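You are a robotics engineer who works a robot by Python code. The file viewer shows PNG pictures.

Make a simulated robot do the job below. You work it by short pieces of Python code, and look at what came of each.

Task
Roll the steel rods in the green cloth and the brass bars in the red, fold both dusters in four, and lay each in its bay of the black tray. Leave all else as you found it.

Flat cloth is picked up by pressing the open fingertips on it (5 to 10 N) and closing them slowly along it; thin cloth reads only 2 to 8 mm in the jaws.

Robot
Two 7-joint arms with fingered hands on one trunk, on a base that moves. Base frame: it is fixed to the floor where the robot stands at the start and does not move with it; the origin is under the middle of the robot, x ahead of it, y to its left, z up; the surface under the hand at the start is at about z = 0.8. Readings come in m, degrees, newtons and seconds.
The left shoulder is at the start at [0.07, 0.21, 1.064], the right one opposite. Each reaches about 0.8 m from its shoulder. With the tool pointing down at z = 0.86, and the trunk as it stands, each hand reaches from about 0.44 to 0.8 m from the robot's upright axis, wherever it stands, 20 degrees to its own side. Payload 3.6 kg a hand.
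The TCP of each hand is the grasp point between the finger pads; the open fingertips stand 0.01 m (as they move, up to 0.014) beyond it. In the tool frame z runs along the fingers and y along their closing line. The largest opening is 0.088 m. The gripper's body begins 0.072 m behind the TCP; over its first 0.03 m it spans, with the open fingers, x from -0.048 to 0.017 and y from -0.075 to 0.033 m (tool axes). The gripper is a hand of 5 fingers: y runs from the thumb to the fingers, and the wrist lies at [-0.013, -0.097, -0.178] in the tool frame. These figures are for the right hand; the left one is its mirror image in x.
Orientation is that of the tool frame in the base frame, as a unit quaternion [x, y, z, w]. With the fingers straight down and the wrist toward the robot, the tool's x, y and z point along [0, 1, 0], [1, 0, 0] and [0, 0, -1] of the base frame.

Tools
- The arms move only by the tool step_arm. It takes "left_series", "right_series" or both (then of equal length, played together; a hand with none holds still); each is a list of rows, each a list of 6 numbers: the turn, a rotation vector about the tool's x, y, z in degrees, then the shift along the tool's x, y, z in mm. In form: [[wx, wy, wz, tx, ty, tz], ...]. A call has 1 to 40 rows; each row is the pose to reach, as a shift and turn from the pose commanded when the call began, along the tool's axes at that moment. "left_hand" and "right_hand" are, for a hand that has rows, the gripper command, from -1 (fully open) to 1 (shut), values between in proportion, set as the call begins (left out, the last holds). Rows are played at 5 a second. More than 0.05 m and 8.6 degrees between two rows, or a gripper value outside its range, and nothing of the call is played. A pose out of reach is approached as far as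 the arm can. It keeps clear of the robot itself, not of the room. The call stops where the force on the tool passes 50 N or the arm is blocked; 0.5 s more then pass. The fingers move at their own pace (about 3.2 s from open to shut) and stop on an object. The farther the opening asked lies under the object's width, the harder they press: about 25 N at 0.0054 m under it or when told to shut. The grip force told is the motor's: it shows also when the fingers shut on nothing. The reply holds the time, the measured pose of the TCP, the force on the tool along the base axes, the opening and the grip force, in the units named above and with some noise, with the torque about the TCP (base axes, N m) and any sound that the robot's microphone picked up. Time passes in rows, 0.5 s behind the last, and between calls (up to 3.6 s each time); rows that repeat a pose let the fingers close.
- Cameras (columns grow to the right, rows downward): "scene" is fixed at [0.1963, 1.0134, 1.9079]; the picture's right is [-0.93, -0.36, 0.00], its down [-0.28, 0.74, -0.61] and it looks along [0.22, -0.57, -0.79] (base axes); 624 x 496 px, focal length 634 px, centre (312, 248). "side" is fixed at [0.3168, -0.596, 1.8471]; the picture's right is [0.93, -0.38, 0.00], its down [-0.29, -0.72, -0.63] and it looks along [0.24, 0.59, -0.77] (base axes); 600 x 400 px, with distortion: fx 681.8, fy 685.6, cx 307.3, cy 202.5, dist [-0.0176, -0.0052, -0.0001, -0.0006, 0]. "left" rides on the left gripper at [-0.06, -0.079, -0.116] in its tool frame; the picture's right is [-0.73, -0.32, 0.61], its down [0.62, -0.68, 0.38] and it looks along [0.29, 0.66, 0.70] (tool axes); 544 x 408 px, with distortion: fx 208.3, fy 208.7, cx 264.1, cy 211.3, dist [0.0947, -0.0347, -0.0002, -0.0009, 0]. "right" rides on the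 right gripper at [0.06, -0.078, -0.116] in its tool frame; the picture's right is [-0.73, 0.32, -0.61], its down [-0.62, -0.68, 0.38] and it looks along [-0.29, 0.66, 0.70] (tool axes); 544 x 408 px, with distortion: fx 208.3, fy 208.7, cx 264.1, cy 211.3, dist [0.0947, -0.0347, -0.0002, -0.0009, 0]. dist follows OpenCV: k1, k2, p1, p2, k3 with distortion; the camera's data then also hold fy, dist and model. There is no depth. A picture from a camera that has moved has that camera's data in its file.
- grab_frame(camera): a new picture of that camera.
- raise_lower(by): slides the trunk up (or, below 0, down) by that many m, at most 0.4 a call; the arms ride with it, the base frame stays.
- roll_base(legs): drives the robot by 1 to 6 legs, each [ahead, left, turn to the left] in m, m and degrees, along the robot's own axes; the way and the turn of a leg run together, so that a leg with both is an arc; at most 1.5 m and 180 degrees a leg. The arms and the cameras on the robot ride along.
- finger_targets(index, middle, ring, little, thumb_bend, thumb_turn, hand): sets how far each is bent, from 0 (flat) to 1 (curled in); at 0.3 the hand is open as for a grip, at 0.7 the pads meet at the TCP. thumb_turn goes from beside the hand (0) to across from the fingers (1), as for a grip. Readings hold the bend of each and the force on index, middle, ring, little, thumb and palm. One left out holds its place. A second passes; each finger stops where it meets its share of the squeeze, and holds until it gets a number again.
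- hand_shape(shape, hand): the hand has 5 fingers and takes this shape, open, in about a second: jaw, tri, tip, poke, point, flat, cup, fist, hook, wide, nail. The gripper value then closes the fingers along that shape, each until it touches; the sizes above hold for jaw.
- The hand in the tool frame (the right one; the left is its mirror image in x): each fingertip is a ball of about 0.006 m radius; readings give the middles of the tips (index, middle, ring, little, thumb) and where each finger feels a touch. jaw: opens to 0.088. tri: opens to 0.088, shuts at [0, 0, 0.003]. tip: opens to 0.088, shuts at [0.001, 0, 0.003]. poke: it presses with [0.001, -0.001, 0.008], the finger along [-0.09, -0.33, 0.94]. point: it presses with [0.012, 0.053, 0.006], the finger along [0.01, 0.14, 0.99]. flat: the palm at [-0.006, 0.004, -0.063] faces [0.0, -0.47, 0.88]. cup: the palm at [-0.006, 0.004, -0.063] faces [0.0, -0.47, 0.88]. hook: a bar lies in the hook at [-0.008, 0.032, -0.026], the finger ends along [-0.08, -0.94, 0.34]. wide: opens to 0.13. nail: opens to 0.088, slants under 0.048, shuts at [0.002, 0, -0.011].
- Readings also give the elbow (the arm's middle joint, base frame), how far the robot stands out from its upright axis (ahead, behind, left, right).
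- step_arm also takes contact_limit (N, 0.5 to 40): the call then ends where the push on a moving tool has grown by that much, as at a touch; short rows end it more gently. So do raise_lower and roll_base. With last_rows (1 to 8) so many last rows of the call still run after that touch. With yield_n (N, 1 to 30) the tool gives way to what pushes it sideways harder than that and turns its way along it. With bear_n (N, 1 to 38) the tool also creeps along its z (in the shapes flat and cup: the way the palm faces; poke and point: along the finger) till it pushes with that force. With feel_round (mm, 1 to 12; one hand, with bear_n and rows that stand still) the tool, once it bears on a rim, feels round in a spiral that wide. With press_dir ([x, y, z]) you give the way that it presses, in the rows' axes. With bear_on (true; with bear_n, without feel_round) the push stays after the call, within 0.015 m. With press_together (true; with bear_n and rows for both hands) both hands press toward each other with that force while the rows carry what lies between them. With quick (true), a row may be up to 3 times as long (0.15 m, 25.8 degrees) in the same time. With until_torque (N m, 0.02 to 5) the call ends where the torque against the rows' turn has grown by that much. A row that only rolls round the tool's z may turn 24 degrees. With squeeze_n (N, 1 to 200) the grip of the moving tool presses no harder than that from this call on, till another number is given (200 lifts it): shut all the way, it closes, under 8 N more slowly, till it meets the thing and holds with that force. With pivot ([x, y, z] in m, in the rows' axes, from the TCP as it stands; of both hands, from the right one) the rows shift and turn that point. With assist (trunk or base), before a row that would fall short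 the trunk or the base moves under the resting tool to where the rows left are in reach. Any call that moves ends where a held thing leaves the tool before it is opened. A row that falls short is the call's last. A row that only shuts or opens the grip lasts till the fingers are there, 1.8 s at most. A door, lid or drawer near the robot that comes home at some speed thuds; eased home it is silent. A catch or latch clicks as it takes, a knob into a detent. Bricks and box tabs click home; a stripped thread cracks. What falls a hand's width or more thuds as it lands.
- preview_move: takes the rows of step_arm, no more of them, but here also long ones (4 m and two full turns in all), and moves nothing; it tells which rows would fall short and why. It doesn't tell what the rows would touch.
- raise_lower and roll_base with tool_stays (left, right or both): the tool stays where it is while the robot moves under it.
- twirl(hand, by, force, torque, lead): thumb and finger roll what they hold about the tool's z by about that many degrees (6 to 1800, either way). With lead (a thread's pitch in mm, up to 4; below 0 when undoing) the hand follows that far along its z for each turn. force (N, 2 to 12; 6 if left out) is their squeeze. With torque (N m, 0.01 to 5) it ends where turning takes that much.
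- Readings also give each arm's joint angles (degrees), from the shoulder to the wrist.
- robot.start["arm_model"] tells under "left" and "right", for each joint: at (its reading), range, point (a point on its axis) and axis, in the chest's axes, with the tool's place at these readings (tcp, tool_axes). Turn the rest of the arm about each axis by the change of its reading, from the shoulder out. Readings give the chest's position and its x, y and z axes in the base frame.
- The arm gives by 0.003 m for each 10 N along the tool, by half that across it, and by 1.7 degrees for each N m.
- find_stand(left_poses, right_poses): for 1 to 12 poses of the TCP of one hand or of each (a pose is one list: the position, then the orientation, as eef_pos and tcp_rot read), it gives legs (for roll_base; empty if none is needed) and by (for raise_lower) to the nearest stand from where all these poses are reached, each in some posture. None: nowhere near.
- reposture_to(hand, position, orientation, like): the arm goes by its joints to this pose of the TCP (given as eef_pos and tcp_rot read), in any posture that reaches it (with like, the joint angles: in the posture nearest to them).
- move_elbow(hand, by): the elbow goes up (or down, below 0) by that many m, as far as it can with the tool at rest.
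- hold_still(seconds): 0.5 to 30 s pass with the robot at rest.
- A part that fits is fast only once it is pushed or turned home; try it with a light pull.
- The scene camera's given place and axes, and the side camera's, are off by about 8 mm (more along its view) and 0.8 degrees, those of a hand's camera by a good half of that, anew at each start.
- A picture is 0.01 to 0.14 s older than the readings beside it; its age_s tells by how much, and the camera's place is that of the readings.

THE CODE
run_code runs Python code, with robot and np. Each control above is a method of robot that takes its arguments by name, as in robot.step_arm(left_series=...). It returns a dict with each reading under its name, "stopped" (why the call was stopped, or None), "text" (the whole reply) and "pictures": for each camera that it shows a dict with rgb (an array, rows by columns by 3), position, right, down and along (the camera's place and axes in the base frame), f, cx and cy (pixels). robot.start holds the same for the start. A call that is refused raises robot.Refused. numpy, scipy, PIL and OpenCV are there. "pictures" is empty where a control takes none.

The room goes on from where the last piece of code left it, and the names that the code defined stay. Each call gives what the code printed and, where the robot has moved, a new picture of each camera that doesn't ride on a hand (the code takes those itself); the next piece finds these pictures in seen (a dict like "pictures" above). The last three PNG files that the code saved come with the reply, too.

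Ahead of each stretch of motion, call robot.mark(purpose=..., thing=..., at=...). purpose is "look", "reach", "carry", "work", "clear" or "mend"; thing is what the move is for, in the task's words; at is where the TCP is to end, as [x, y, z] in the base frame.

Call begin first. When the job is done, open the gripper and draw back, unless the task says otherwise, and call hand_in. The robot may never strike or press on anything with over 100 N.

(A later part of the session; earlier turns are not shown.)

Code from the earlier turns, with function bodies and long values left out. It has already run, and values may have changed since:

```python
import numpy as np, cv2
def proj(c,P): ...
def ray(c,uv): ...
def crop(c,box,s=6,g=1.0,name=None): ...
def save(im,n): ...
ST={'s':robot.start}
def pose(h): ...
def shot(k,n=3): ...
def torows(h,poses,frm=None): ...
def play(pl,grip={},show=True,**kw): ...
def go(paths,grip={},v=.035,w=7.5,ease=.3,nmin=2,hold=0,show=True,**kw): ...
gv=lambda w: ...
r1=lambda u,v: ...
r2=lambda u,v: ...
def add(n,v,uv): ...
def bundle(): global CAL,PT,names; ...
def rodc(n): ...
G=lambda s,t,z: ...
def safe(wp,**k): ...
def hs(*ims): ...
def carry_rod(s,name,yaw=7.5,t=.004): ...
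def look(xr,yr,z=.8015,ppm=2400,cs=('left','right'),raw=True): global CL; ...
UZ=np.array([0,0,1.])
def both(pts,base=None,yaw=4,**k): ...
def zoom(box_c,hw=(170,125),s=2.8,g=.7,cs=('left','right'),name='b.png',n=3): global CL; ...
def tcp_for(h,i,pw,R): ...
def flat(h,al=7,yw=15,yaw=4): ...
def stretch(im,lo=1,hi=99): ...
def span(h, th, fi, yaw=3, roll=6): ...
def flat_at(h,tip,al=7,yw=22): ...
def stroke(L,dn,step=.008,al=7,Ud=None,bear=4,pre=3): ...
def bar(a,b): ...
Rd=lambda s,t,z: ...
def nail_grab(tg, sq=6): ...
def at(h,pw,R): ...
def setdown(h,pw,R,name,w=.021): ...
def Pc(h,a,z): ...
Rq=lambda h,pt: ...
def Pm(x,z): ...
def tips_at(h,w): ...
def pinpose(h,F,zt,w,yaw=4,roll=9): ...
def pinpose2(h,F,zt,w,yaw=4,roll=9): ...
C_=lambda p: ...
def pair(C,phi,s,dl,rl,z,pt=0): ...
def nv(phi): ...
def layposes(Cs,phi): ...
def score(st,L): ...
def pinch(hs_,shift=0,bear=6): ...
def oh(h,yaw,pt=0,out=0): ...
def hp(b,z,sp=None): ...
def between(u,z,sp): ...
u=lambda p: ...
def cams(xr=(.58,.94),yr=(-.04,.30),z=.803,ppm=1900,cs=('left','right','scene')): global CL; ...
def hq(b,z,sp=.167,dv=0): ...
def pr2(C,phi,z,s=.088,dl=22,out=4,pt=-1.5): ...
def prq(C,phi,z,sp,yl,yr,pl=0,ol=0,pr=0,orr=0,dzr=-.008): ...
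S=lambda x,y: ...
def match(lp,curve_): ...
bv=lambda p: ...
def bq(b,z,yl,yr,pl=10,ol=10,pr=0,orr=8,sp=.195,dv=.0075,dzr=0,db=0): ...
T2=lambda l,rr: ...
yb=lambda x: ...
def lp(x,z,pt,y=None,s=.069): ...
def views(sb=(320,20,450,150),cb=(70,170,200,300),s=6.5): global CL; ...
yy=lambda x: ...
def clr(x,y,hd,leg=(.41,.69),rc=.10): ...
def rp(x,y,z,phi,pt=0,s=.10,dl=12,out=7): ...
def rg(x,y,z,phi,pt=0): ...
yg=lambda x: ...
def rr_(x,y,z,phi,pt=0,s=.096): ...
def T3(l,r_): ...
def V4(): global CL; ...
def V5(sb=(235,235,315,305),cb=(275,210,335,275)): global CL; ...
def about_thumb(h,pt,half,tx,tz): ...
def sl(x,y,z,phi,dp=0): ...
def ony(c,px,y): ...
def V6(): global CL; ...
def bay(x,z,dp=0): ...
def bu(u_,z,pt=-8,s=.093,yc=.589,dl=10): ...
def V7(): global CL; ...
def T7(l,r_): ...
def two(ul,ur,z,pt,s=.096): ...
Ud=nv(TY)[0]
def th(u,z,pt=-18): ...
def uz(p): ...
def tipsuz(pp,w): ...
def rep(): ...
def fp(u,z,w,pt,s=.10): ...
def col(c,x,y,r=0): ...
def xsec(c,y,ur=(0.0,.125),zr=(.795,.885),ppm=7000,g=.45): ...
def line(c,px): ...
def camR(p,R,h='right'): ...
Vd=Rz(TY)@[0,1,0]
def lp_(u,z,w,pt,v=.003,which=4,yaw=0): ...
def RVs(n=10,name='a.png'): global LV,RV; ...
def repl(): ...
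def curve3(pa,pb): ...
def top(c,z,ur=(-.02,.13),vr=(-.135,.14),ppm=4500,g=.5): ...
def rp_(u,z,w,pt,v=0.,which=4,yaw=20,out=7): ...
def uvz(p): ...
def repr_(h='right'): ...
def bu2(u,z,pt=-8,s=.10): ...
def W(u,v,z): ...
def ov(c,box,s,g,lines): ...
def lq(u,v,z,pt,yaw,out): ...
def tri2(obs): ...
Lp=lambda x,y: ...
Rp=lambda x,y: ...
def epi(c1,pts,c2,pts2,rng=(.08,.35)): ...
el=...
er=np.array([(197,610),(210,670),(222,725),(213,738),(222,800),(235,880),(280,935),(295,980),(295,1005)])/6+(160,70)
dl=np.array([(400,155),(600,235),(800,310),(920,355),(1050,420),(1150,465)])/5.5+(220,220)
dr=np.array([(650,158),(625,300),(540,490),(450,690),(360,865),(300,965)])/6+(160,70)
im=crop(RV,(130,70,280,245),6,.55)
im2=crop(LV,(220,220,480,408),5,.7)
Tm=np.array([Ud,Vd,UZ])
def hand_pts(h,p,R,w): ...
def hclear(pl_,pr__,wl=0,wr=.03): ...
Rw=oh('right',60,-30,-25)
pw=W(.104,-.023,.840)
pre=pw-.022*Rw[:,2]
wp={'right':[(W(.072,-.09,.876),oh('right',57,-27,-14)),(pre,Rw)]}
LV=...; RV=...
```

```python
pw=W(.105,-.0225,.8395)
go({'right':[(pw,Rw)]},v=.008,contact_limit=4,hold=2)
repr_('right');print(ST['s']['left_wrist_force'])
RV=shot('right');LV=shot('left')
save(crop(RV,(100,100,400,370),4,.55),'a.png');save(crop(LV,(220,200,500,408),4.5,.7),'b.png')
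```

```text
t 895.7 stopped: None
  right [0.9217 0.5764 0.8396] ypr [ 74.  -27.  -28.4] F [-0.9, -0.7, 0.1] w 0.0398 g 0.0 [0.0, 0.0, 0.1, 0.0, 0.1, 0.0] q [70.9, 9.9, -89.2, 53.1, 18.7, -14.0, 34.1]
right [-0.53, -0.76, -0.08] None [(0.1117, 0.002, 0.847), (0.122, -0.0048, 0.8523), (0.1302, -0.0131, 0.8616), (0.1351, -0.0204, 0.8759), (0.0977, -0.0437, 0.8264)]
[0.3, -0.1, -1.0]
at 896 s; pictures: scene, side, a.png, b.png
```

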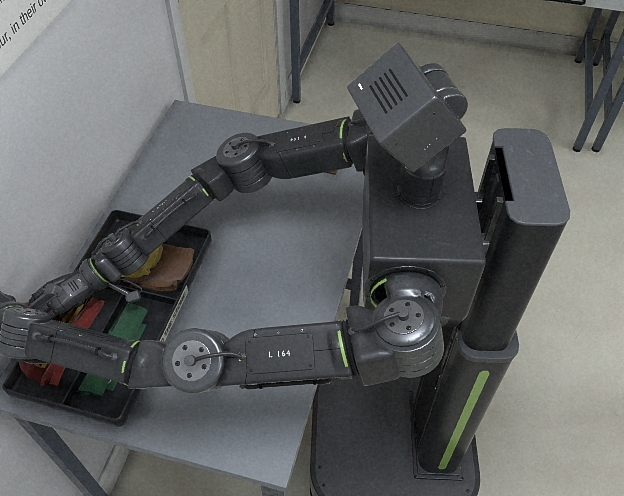

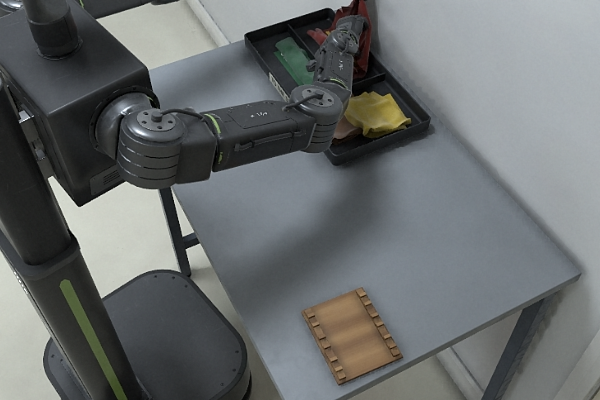

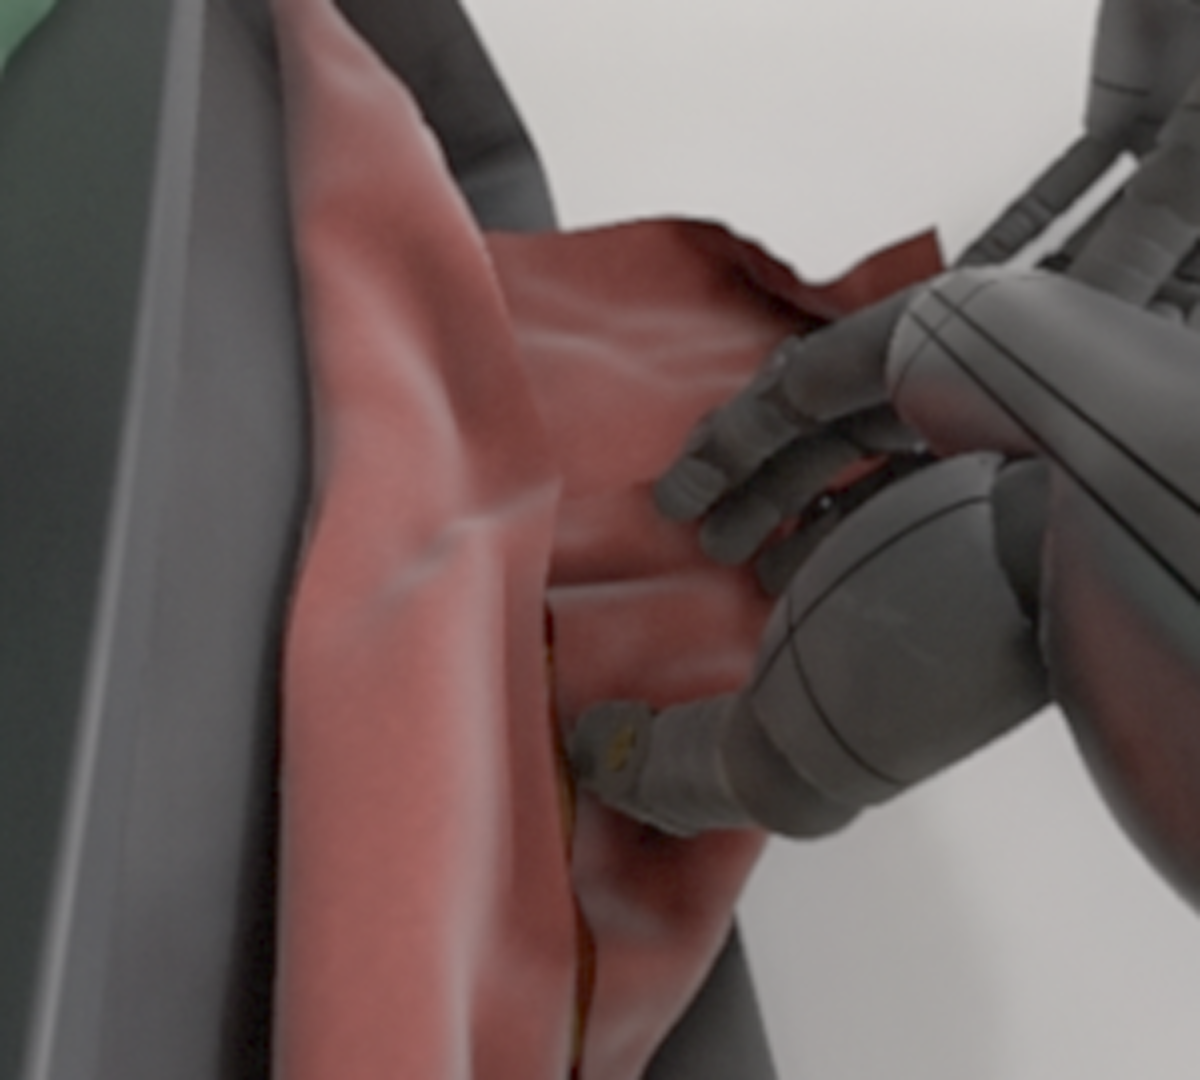

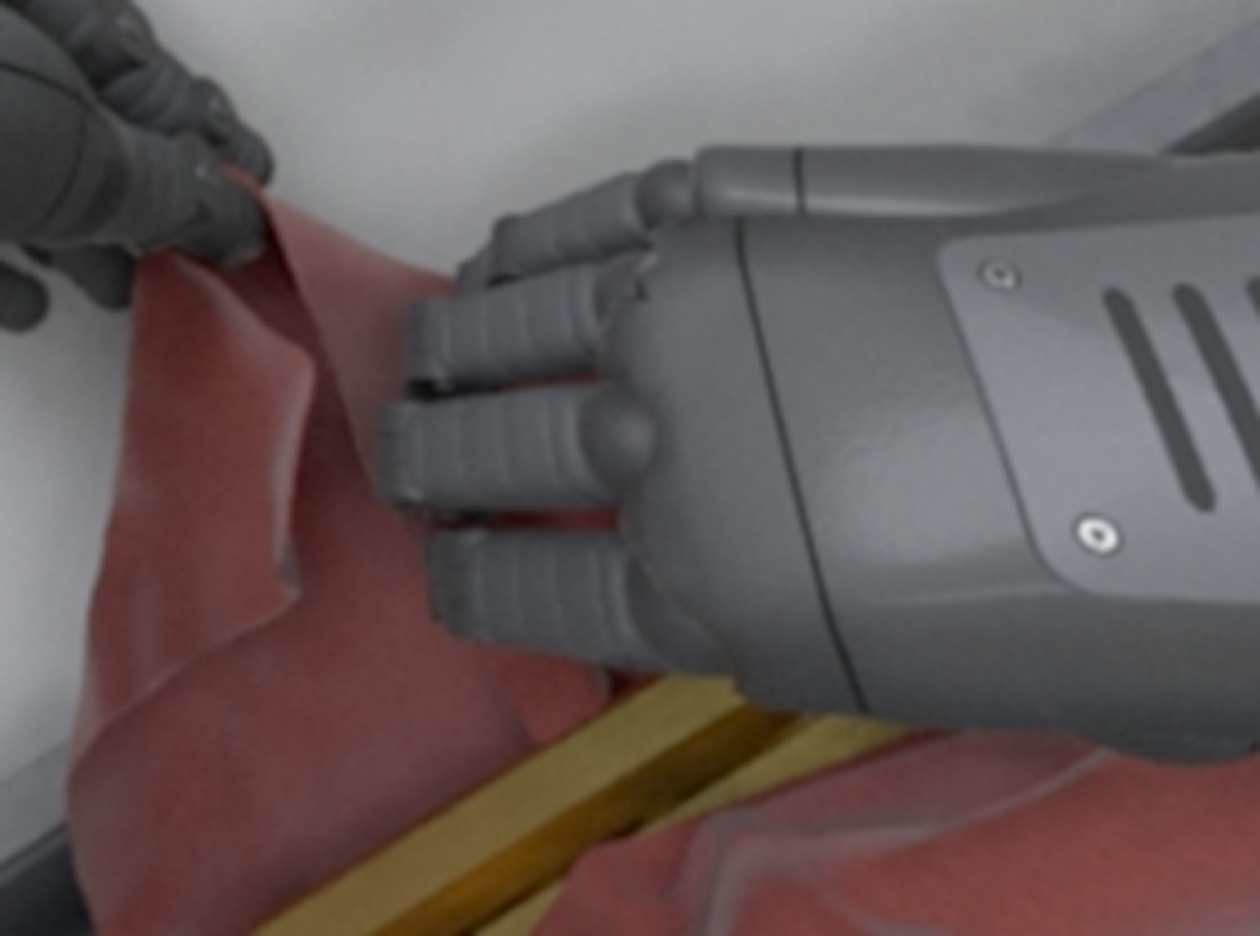

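```python
robot.mark(purpose='work',thing='red cloth',at=list(W(.108,-.0225,.8375)))
p0,R0_=pose('right');p1=p0+.003*Ud-.002*UZ
pl={'right':[(p0+(p1-p0)*min(1,(i+1)/5),R0_) for i in range(11)]}
play(pl,{'right':1},squeeze_n=18)
repr_('right');print(ST['s']['left_wrist_force'])
RV=shot('right');LV=shot('left')
save(crop(RV,(100,100,400,370),4,.55),'a.png');save(crop(LV,(220,200,500,408),4.5,.7),'b.png')
```

```text
t 900.5 stopped: None
  right [0.9235 0.5767 0.8406] ypr [ 74.1 -27.1 -28.6] F [-4.7, -1.2, 6.4] w 0.0 g 17.9 [0.0, 5.6, 0.0, 0.1, 0.0, 0.1] q [71.1, 9.3, -89.8, 51.5, 19.3, -13.0, 33.9]
right [-4.96, -1.41, 6.54] [None, [-0.0065, 0.0, 0.0123], None, None, None] [(0.1053, -0.0178, 0.8365), (0.1146, -0.0238, 0.839), (0.124, -0.0355, 0.8481), (0.1269, -0.042, 0.8633), (0.1061, -0.0239, 0.8355)]
[0.5, -0.5, -1.1]
at 901 s; pictures: scene, side, a.png, b.png
```

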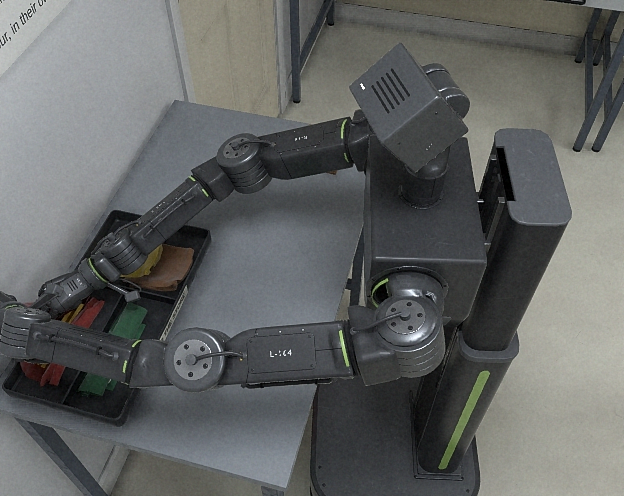

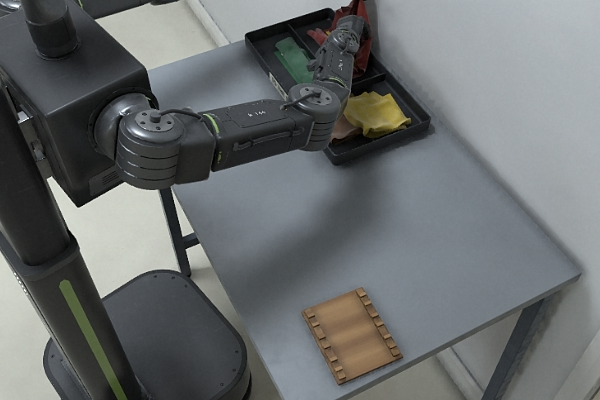

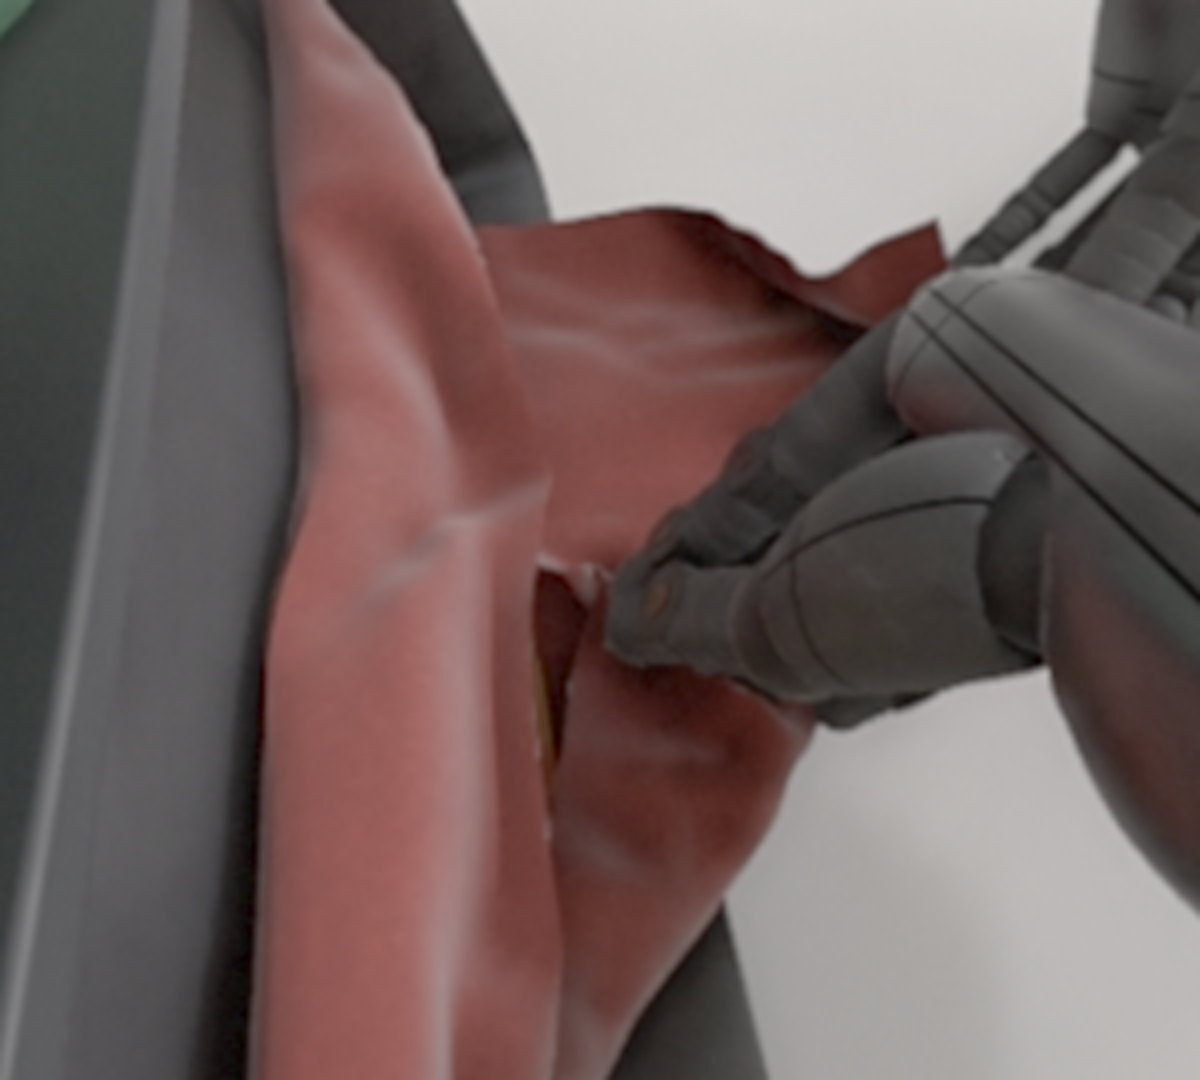

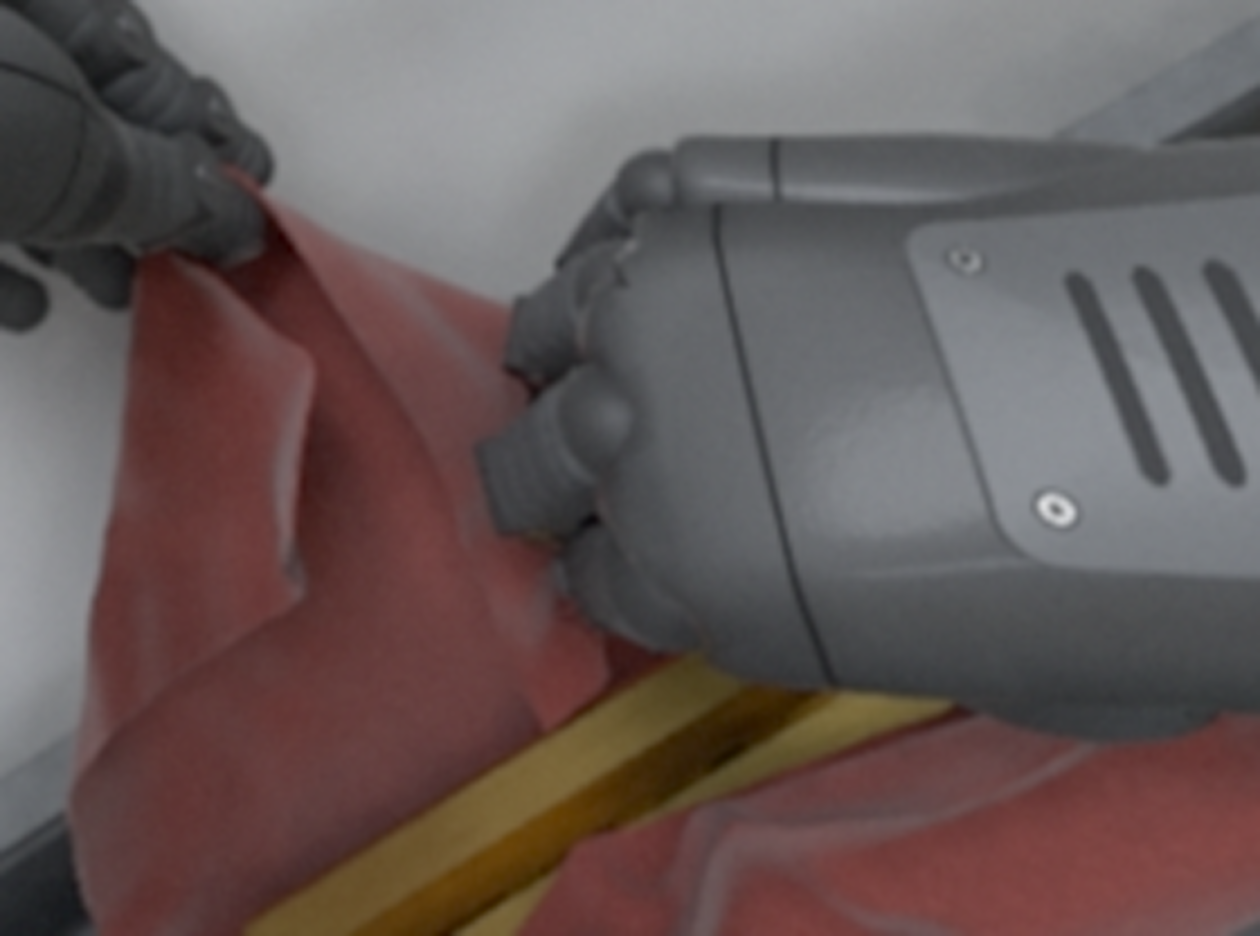

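```python
robot.mark(purpose='work',thing='red cloth',at=list(W(.10,-.082,.91)))
wp={'right':[(W(.096,-.026,.855),Rw),(W(.086,-.036,.872),oh('right',56,-29,-19))]}
if safe(wp,v=.01):
    go(wp,{'right':1},v=.01)
    repr_('right');print(ST['s']['left_wrist_force'])
    RV=shot('right');LV=shot('left')
    save(crop(RV,(100,100,400,370),4,.55),'a.png');save(crop(LV,(220,200,500,408),4.5,.7),'b.png')
```

```text
t 902.4 stopped: None
  right [0.9053 0.561  0.8685] ypr [ 65.7 -27.  -21.2] F [-0.3, -0.7, -0.7] w 0.0 g 17.8 [0.0, 0.1, 0.1, 0.0, 0.0, 0.1] q [72.4, 15.9, -86.6, 66.4, 22.8, -25.5, 37.5]
right None None [(0.0858, -0.0314, 0.8648), (0.0947, -0.0384, 0.866), (0.1038, -0.0512, 0.8735), (0.1077, -0.0587, 0.8881), (0.0859, -0.0376, 0.8634)]
[0.1, -0.1, -0.4]
at 902 s; pictures: scene, side, a.png, b.png
```

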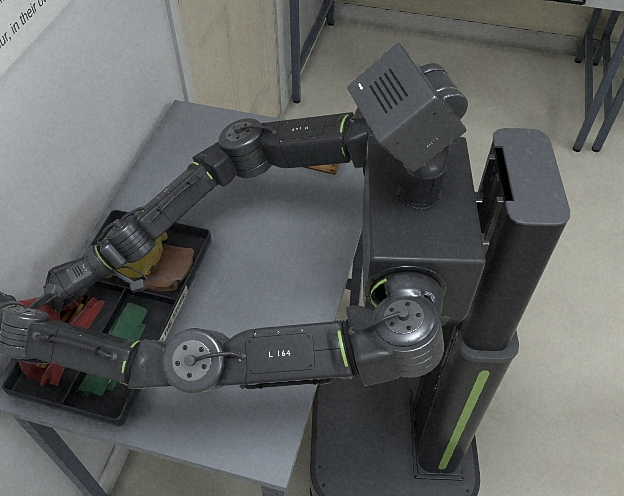

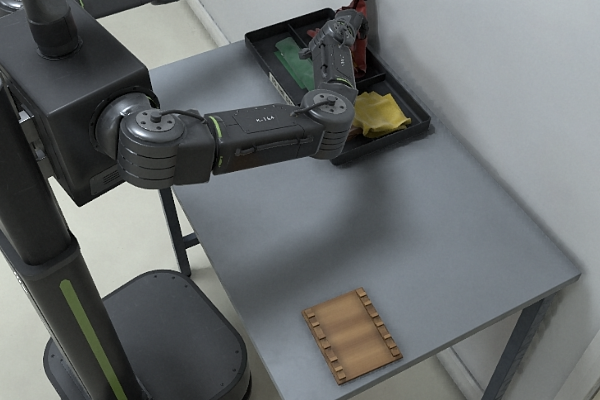

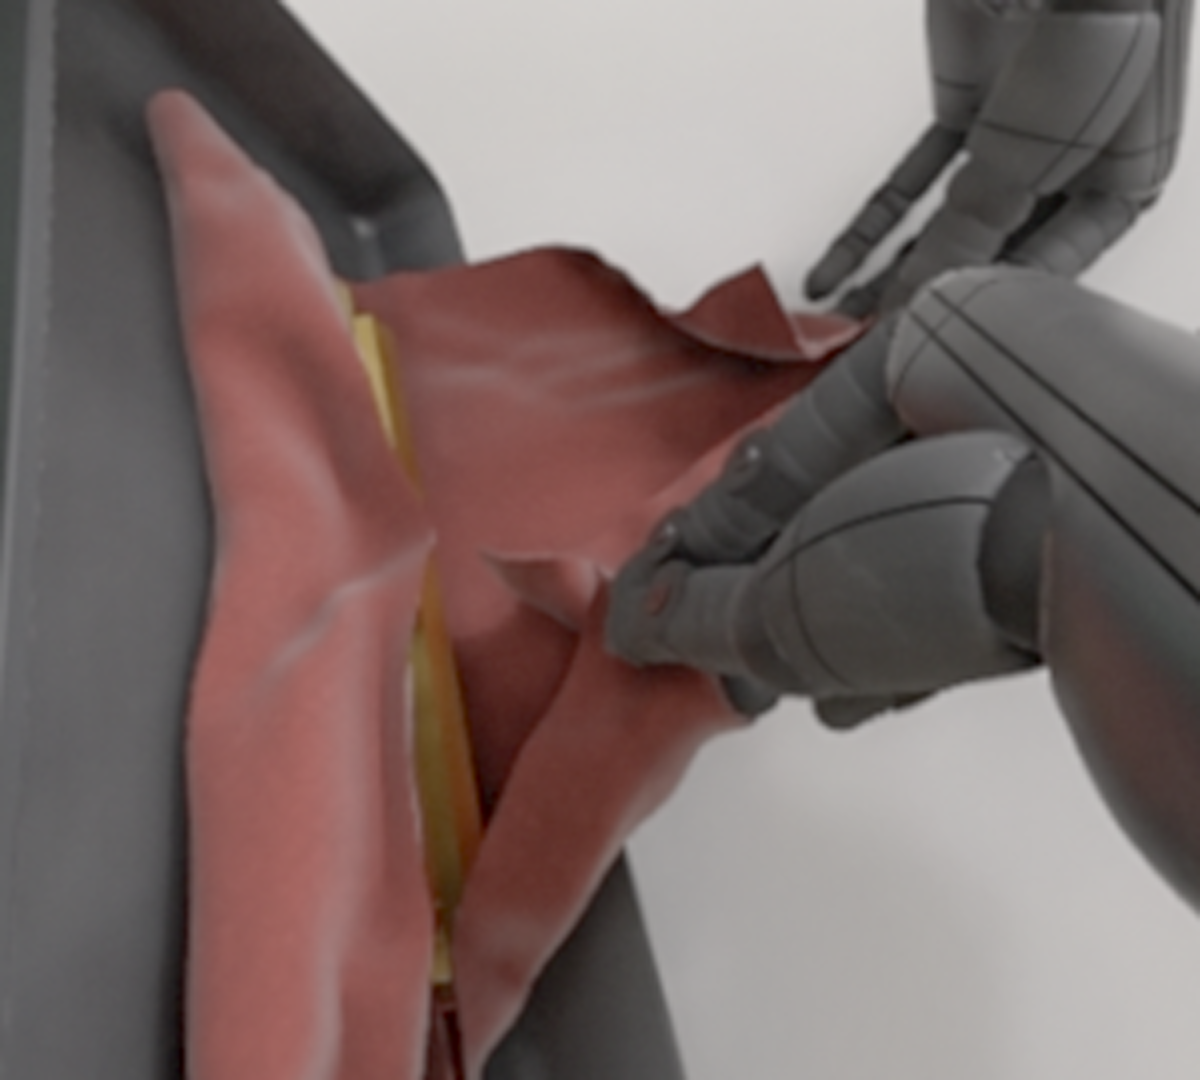

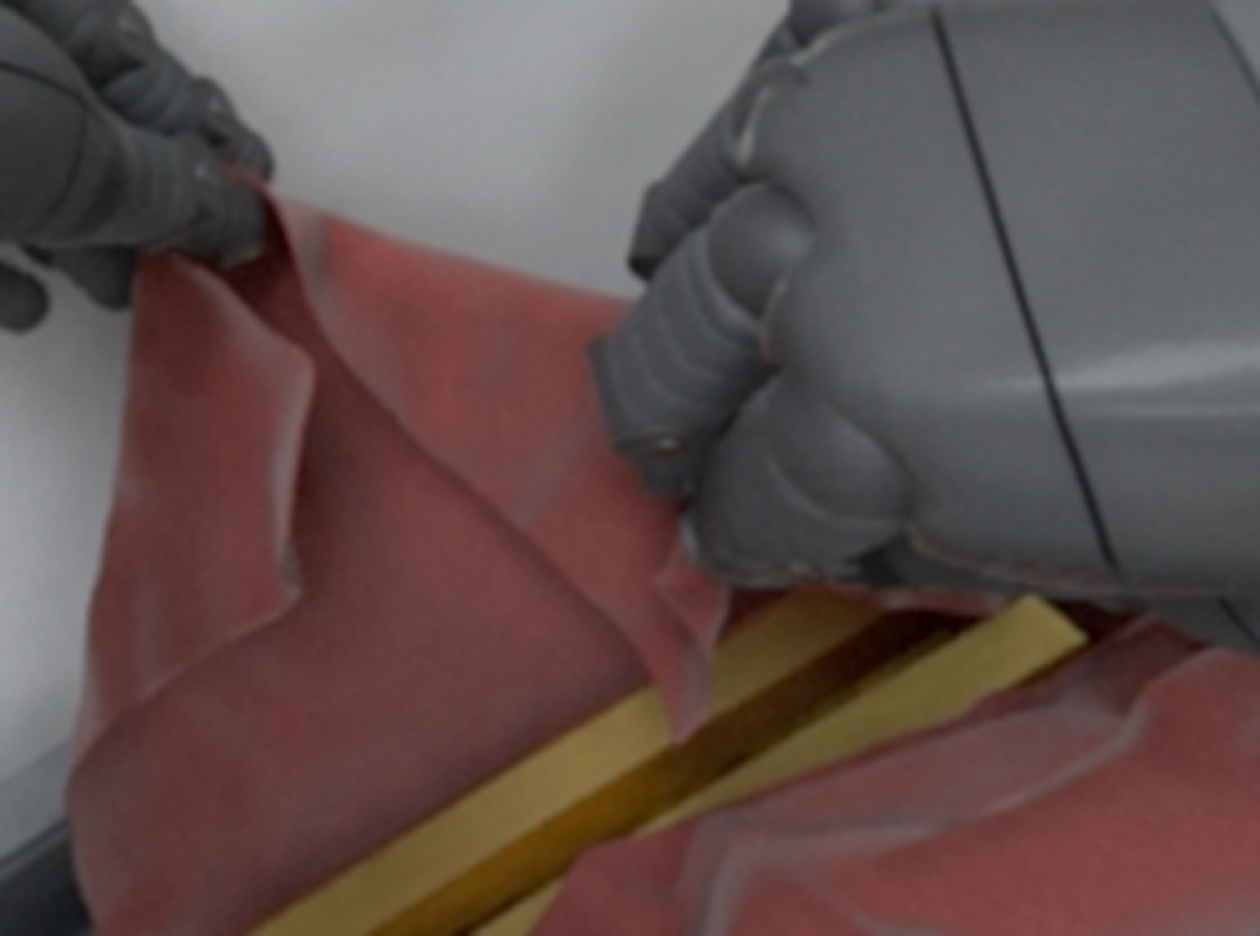

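```python
def rq(u,v,z,pt,yaw,out): return (W(u,v,z),oh('right',yaw,pt,out))
wp={'right':[rq(.082,-.060,.892,-24,44,-3),rq(.088,-.083,.908,-18,28,12)],
    'left':[lq(.122,.014,.933,-21,-10,20),lq(.104,.014,.935,-19,-8,16)]}
print([hclear(a,b,0,0) for a,b in zip(wp['left'],wp['right'])])
if safe(wp,v=.012):
    go(wp,v=.012)
    repr_('right');repr_('left')
    RV=shot('right');LV=shot('left')
    save(crop(RV,(74,100,404,408),3.5,.55),'a.png');save(crop(LV,(170,150,500,408),3.8,.7),'b.png')
```

```text
[(np.float64(0.058), np.float64(0.928)), (np.float64(0.055), np.float64(0.95))]
t 904.6 stopped: None
  right [0.9107 0.5149 0.908 ] ypr [ 24.3 -17.9  12.7] F [-0.5, 0.9, -0.7] w 0.0 g 17.5 [0.1, 0.0, 0.0, 0.0, 0.0, 0.0] q [73.0, 20.9, -75.8, 73.6, 35.9, -47.2, 60.2]
  left [0.9159 0.6126 0.9349] ypr [ -2.5 -18.5 -16.9] F [0.9, -1.7, -0.1] w 0.0 g 17.9 [0.1, 0.0, 0.0, 0.0, 0.0, 0.1] q [78.8, 23.4, -76.9, 55.5, 85.0, -33.7, 9.1]
right None None [(0.0883, -0.0766, 0.9064), (0.0922, -0.0861, 0.9017), (0.0955, -0.1033, 0.901), (0.0999, -0.1169, 0.91), (0.0848, -0.0813, 0.9041)]
left None None [(0.1054, 0.0061, 0.9337), (0.1059, 0.0224, 0.93), (0.1064, 0.0359, 0.9273), (0.1083, 0.0517, 0.934), (0.1007, 0.0146, 0.9318)]
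at 905 s; pictures: scene, side, a.png, b.png
```

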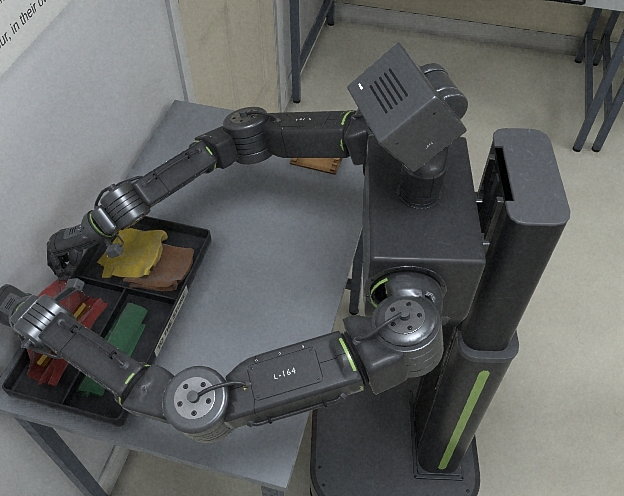

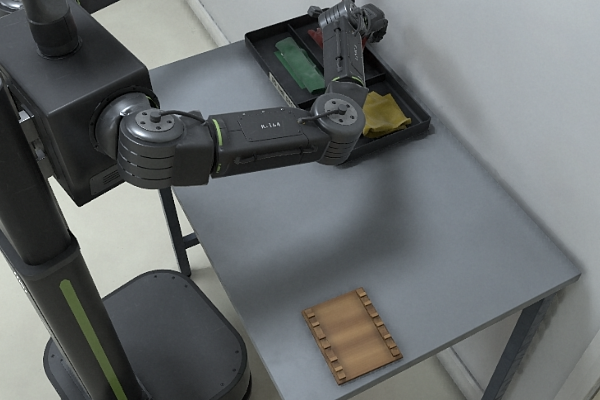

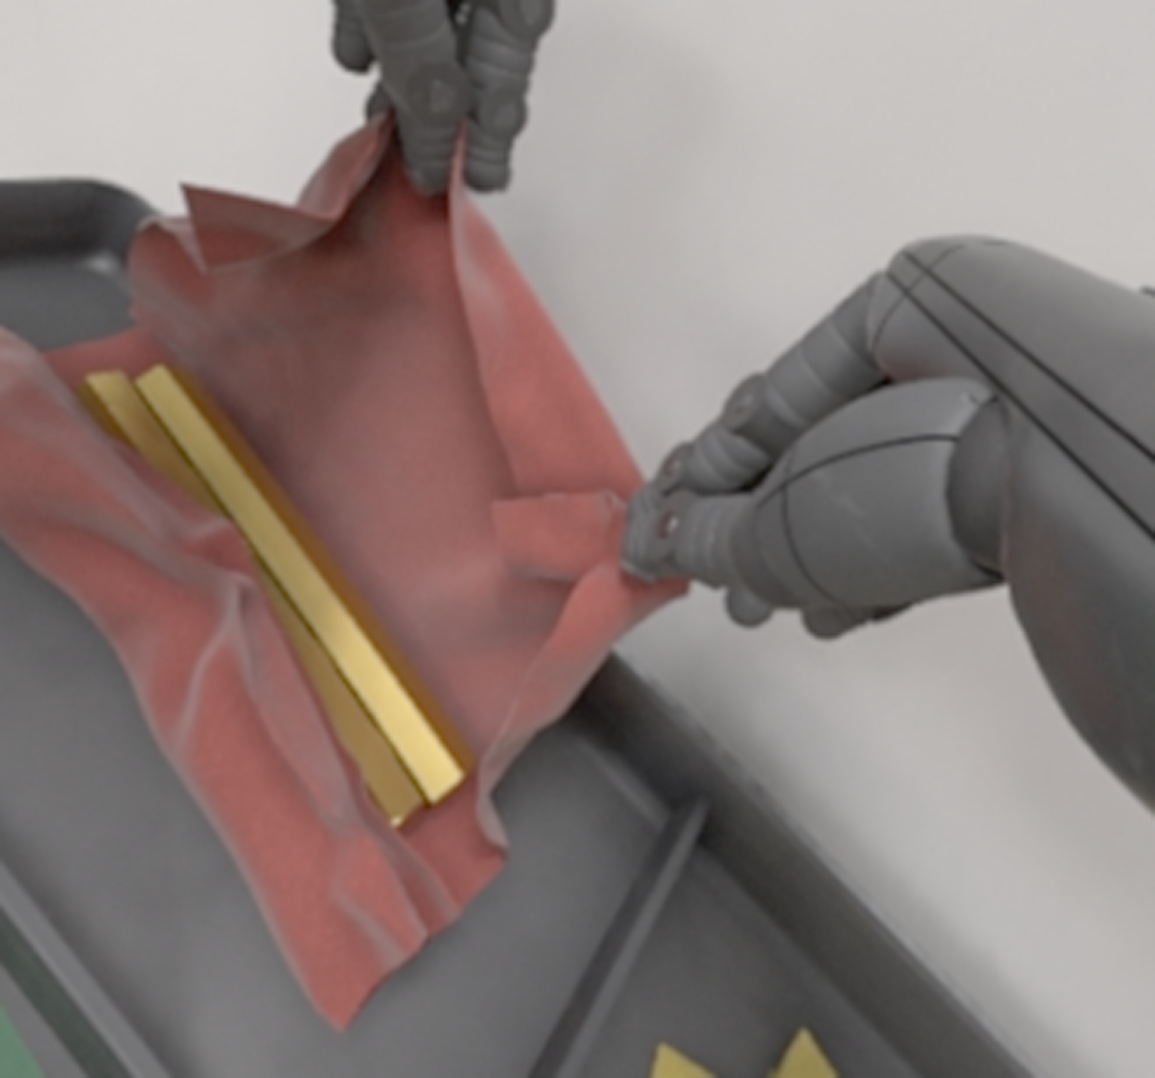

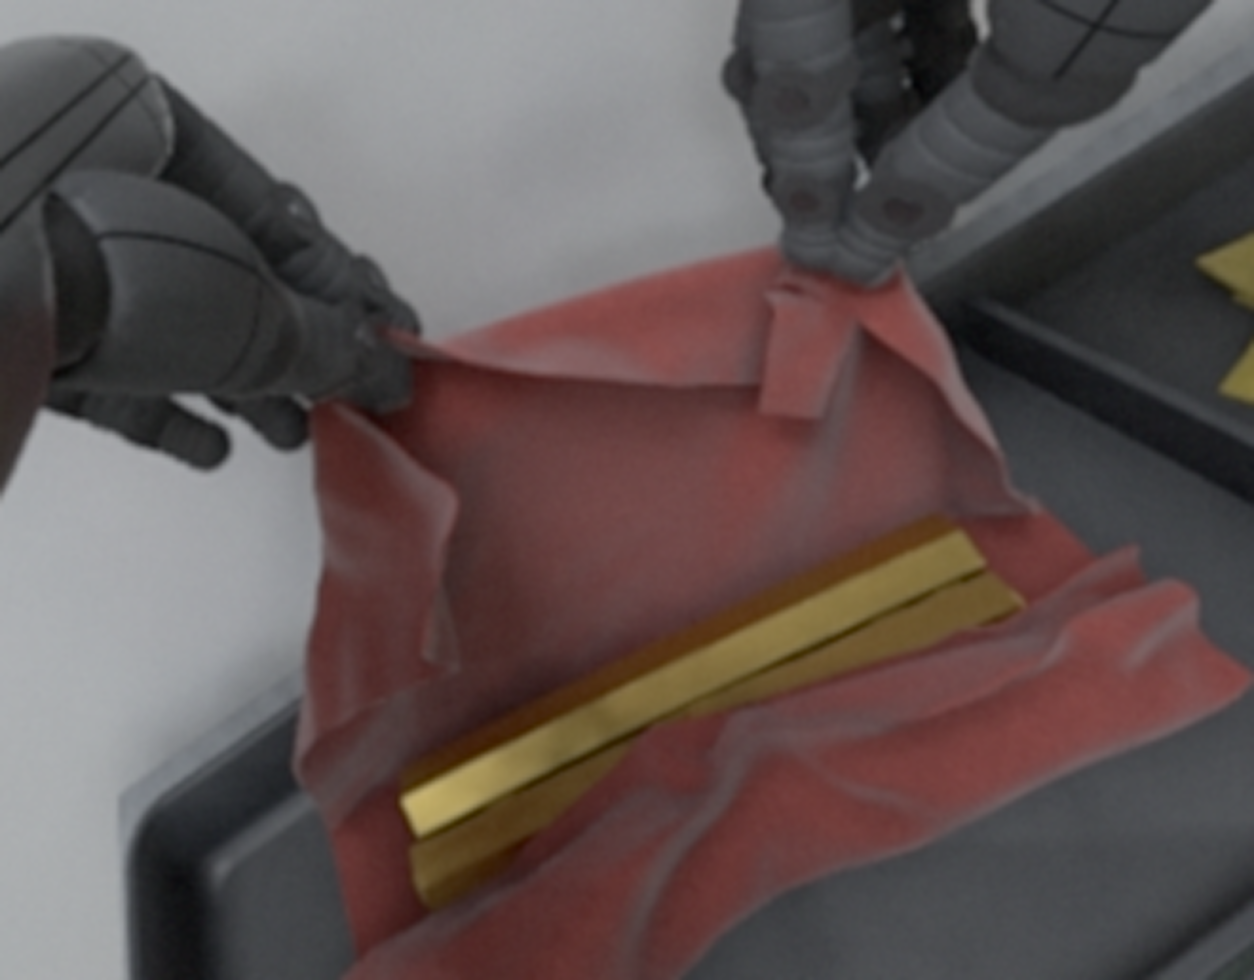

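```python
RV=shot('right',6);LV=shot('left',6)
a=top(RV,.820,ur=(0,.115));b=top(LV,.820,ur=(0,.115),g=.6)
save(np.vstack([a,b]),'a.png')
print(uvz(LV['position']),uvz(RV['position']))
def L_(x,y): return np.array((x,y))/3.8+(170,150)
def R_(x,y): return np.array((x,y))/3.5+(74,100)
for n,l,r in [('front bar L top corner',(402,797),(165,366)),('front bar R',(960,530),(463,775)),('front bar R rear',(985,568),(432,802)),('2nd bar R',(1025,603),(398,823)),('ridge',(755,735),(238,598)),('flap hem tip',(655,732),(232,520)),('lobe R',(1252,680),(343,1028)),('left wing tip',(455,665),(185,187)),('left wing knee',(457,497),(325,215)),('right corner',(762,412),(493,503))]:
    print(n,tri2([(LV,L_(*l)),(RV,R_(*r))]))
```

```text
(-0.0249, 0.0076, 1.0352) (-0.0336, -0.0866, 1.0051)
front bar L top corner ((0.0967, 0.0685, 0.8139), array([-0.4, -1. , -1.1,  0.6]))
front bar R ((0.0713, -0.0822, 0.8217), array([-0.5, -1.6, -1.4,  0.7]))
front bar R rear ((0.065, -0.0809, 0.8159), array([-0.6, -1.7, -1.6,  0.8]))
2nd bar R ((0.0542, -0.0785, 0.8205), array([-0.7, -2.2, -2. ,  1. ]))
ridge ((0.0601, -0.0138, 0.8239), array([-0.6, -1.6, -1.6,  0.8]))
flap hem tip ((0.0697, 0.0042, 0.8274), array([-0.6, -1.7, -1.7,  0.9]))
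lobe R ((0.0269, -0.0968, 0.8149), array([-1.1, -2.8, -2.5,  1.2]))
left wing tip ((0.0552, 0.026, 0.9133), array([-1.3, -3.7, -3.7,  2.2]))
left wing knee ((0.0756, 0.0123, 0.9174), array([ 0. ,  0.1,  0.1, -0. ]))
right corner ((0.0779, -0.0494, 0.8872), array([-0.3, -1.2, -1. ,  0.6]))
at 905 s; pictures: a.png
```

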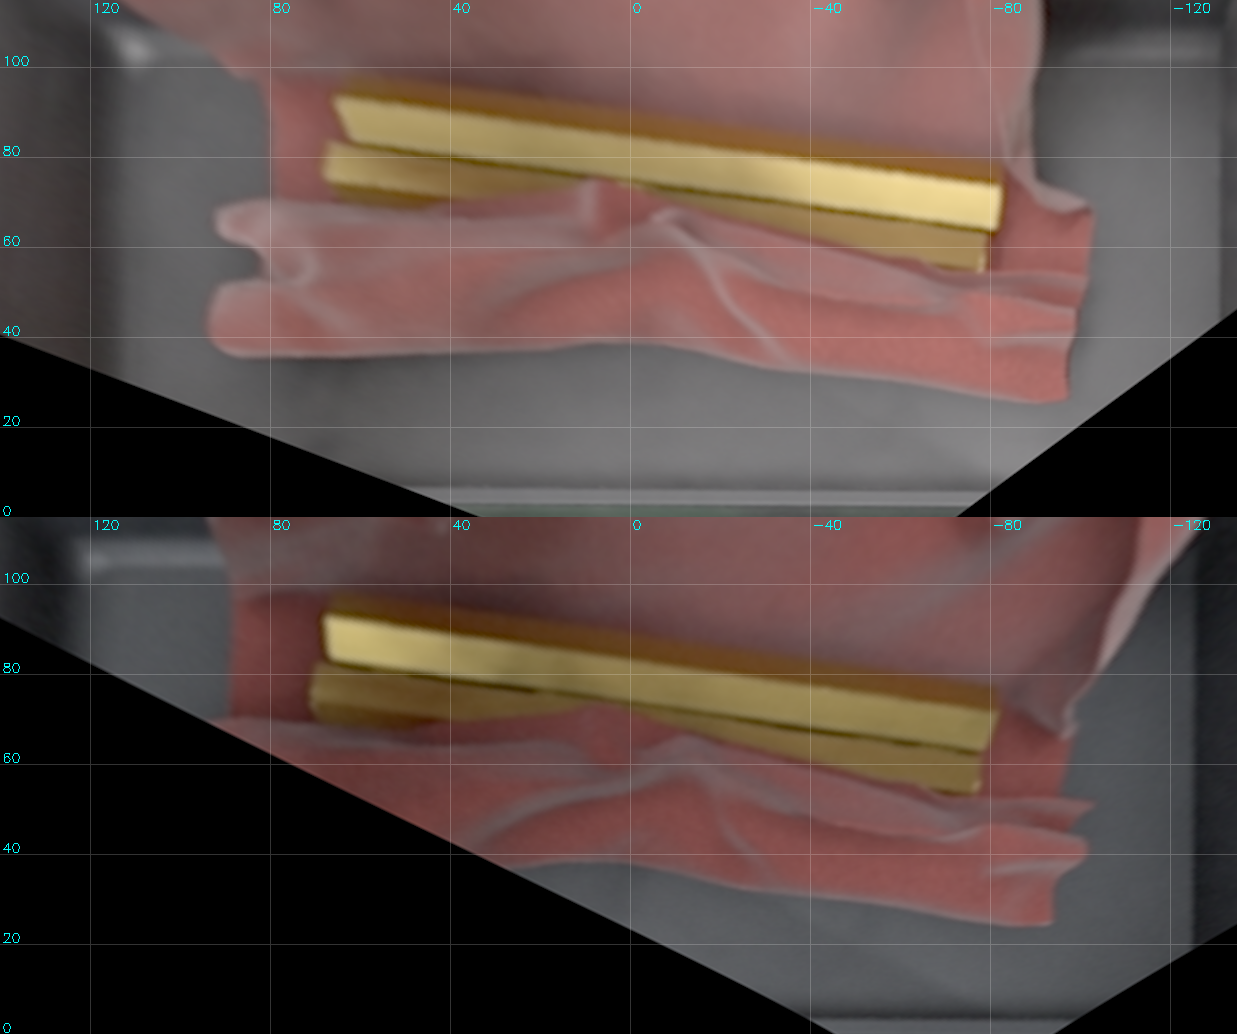

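```python
def arcL(a,r,v,pt,yaw,out): a=np.radians(a);return lq(.094-r*np.sin(a),v,.818+r*np.cos(a),pt,yaw,out)
def arcR(a,r,v,pt,yaw,out): a=np.radians(a);return rq(.080-r*np.sin(a),v,.818+r*np.cos(a),pt,yaw,out)
wp={'left':[arcL(15,.115,.020,-16,-8,12),arcL(35,.113,.028,-13,-8,8),arcL(52,.113,.034,-10,-8,5)],
    'right':[arcR(15,.088,-.077,-16,25,12),arcR(33,.087,-.070,-13,22,12),arcR(48,.087,-.064,-10,20,12)]}
print([hclear(a,b,0,0) for a,b in zip(wp['left'],wp['right'])])
if safe(wp,v=.014):
    robot.mark(purpose='work',thing='red cloth',at=list(W(-.018,.01,.85)))
    go(wp,v=.014)
    repr_('right');repr_('left')
    RV=shot('right');LV=shot('left');sd=shot('side');sc=shot('scene')
    save(hs(crop(RV,(74,100,374,408),3,.55),crop(LV,(170,150,470,408),3,.7)),'a.png')
    save(hs(crop(sd,(235,0,445,175),4.4,.75),crop(sc,(0,200,220,430),3.4,.75)),'b.png')
```

```text
[(np.float64(0.042), np.float64(0.947)), (np.float64(0.027), np.float64(0.938)), (np.float64(0.017), np.float64(0.926))]
t 907.6 stopped: None
  left [0.8165 0.6232 0.8885] ypr [ -7.4 -10.   -5.3] F [1.2, -1.1, 0.3] w 0.0 g 17.8 [0.1, 0.0, 0.1, 0.1, 0.1, 0.0] q [79.2, 39.1, -86.2, 85.4, 64.6, -41.2, 30.6]
  right [0.8362 0.5271 0.8766] ypr [18.  -9.8 12.1] F [-0.2, 0.8, 0.2] w 0.0 g 19.1 [0.0, 0.0, 0.1, 0.1, 0.0, 0.1] q [70.2, 18.9, -77.4, 84.8, 31.3, -64.3, 74.1]
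right None None [(0.0156, -0.0577, 0.8747), (0.0178, -0.0678, 0.8701), (0.0192, -0.0853, 0.8699), (0.0233, -0.0988, 0.8789), (0.0114, -0.062, 0.8731)]
left None None [(0.0068, 0.0262, 0.8853), (0.0077, 0.043, 0.8852), (0.0086, 0.0567, 0.8853), (0.0119, 0.0706, 0.895), (0.003, 0.0342, 0.8853)]
at 908 s; pictures: scene, side, a.png, b.png
```

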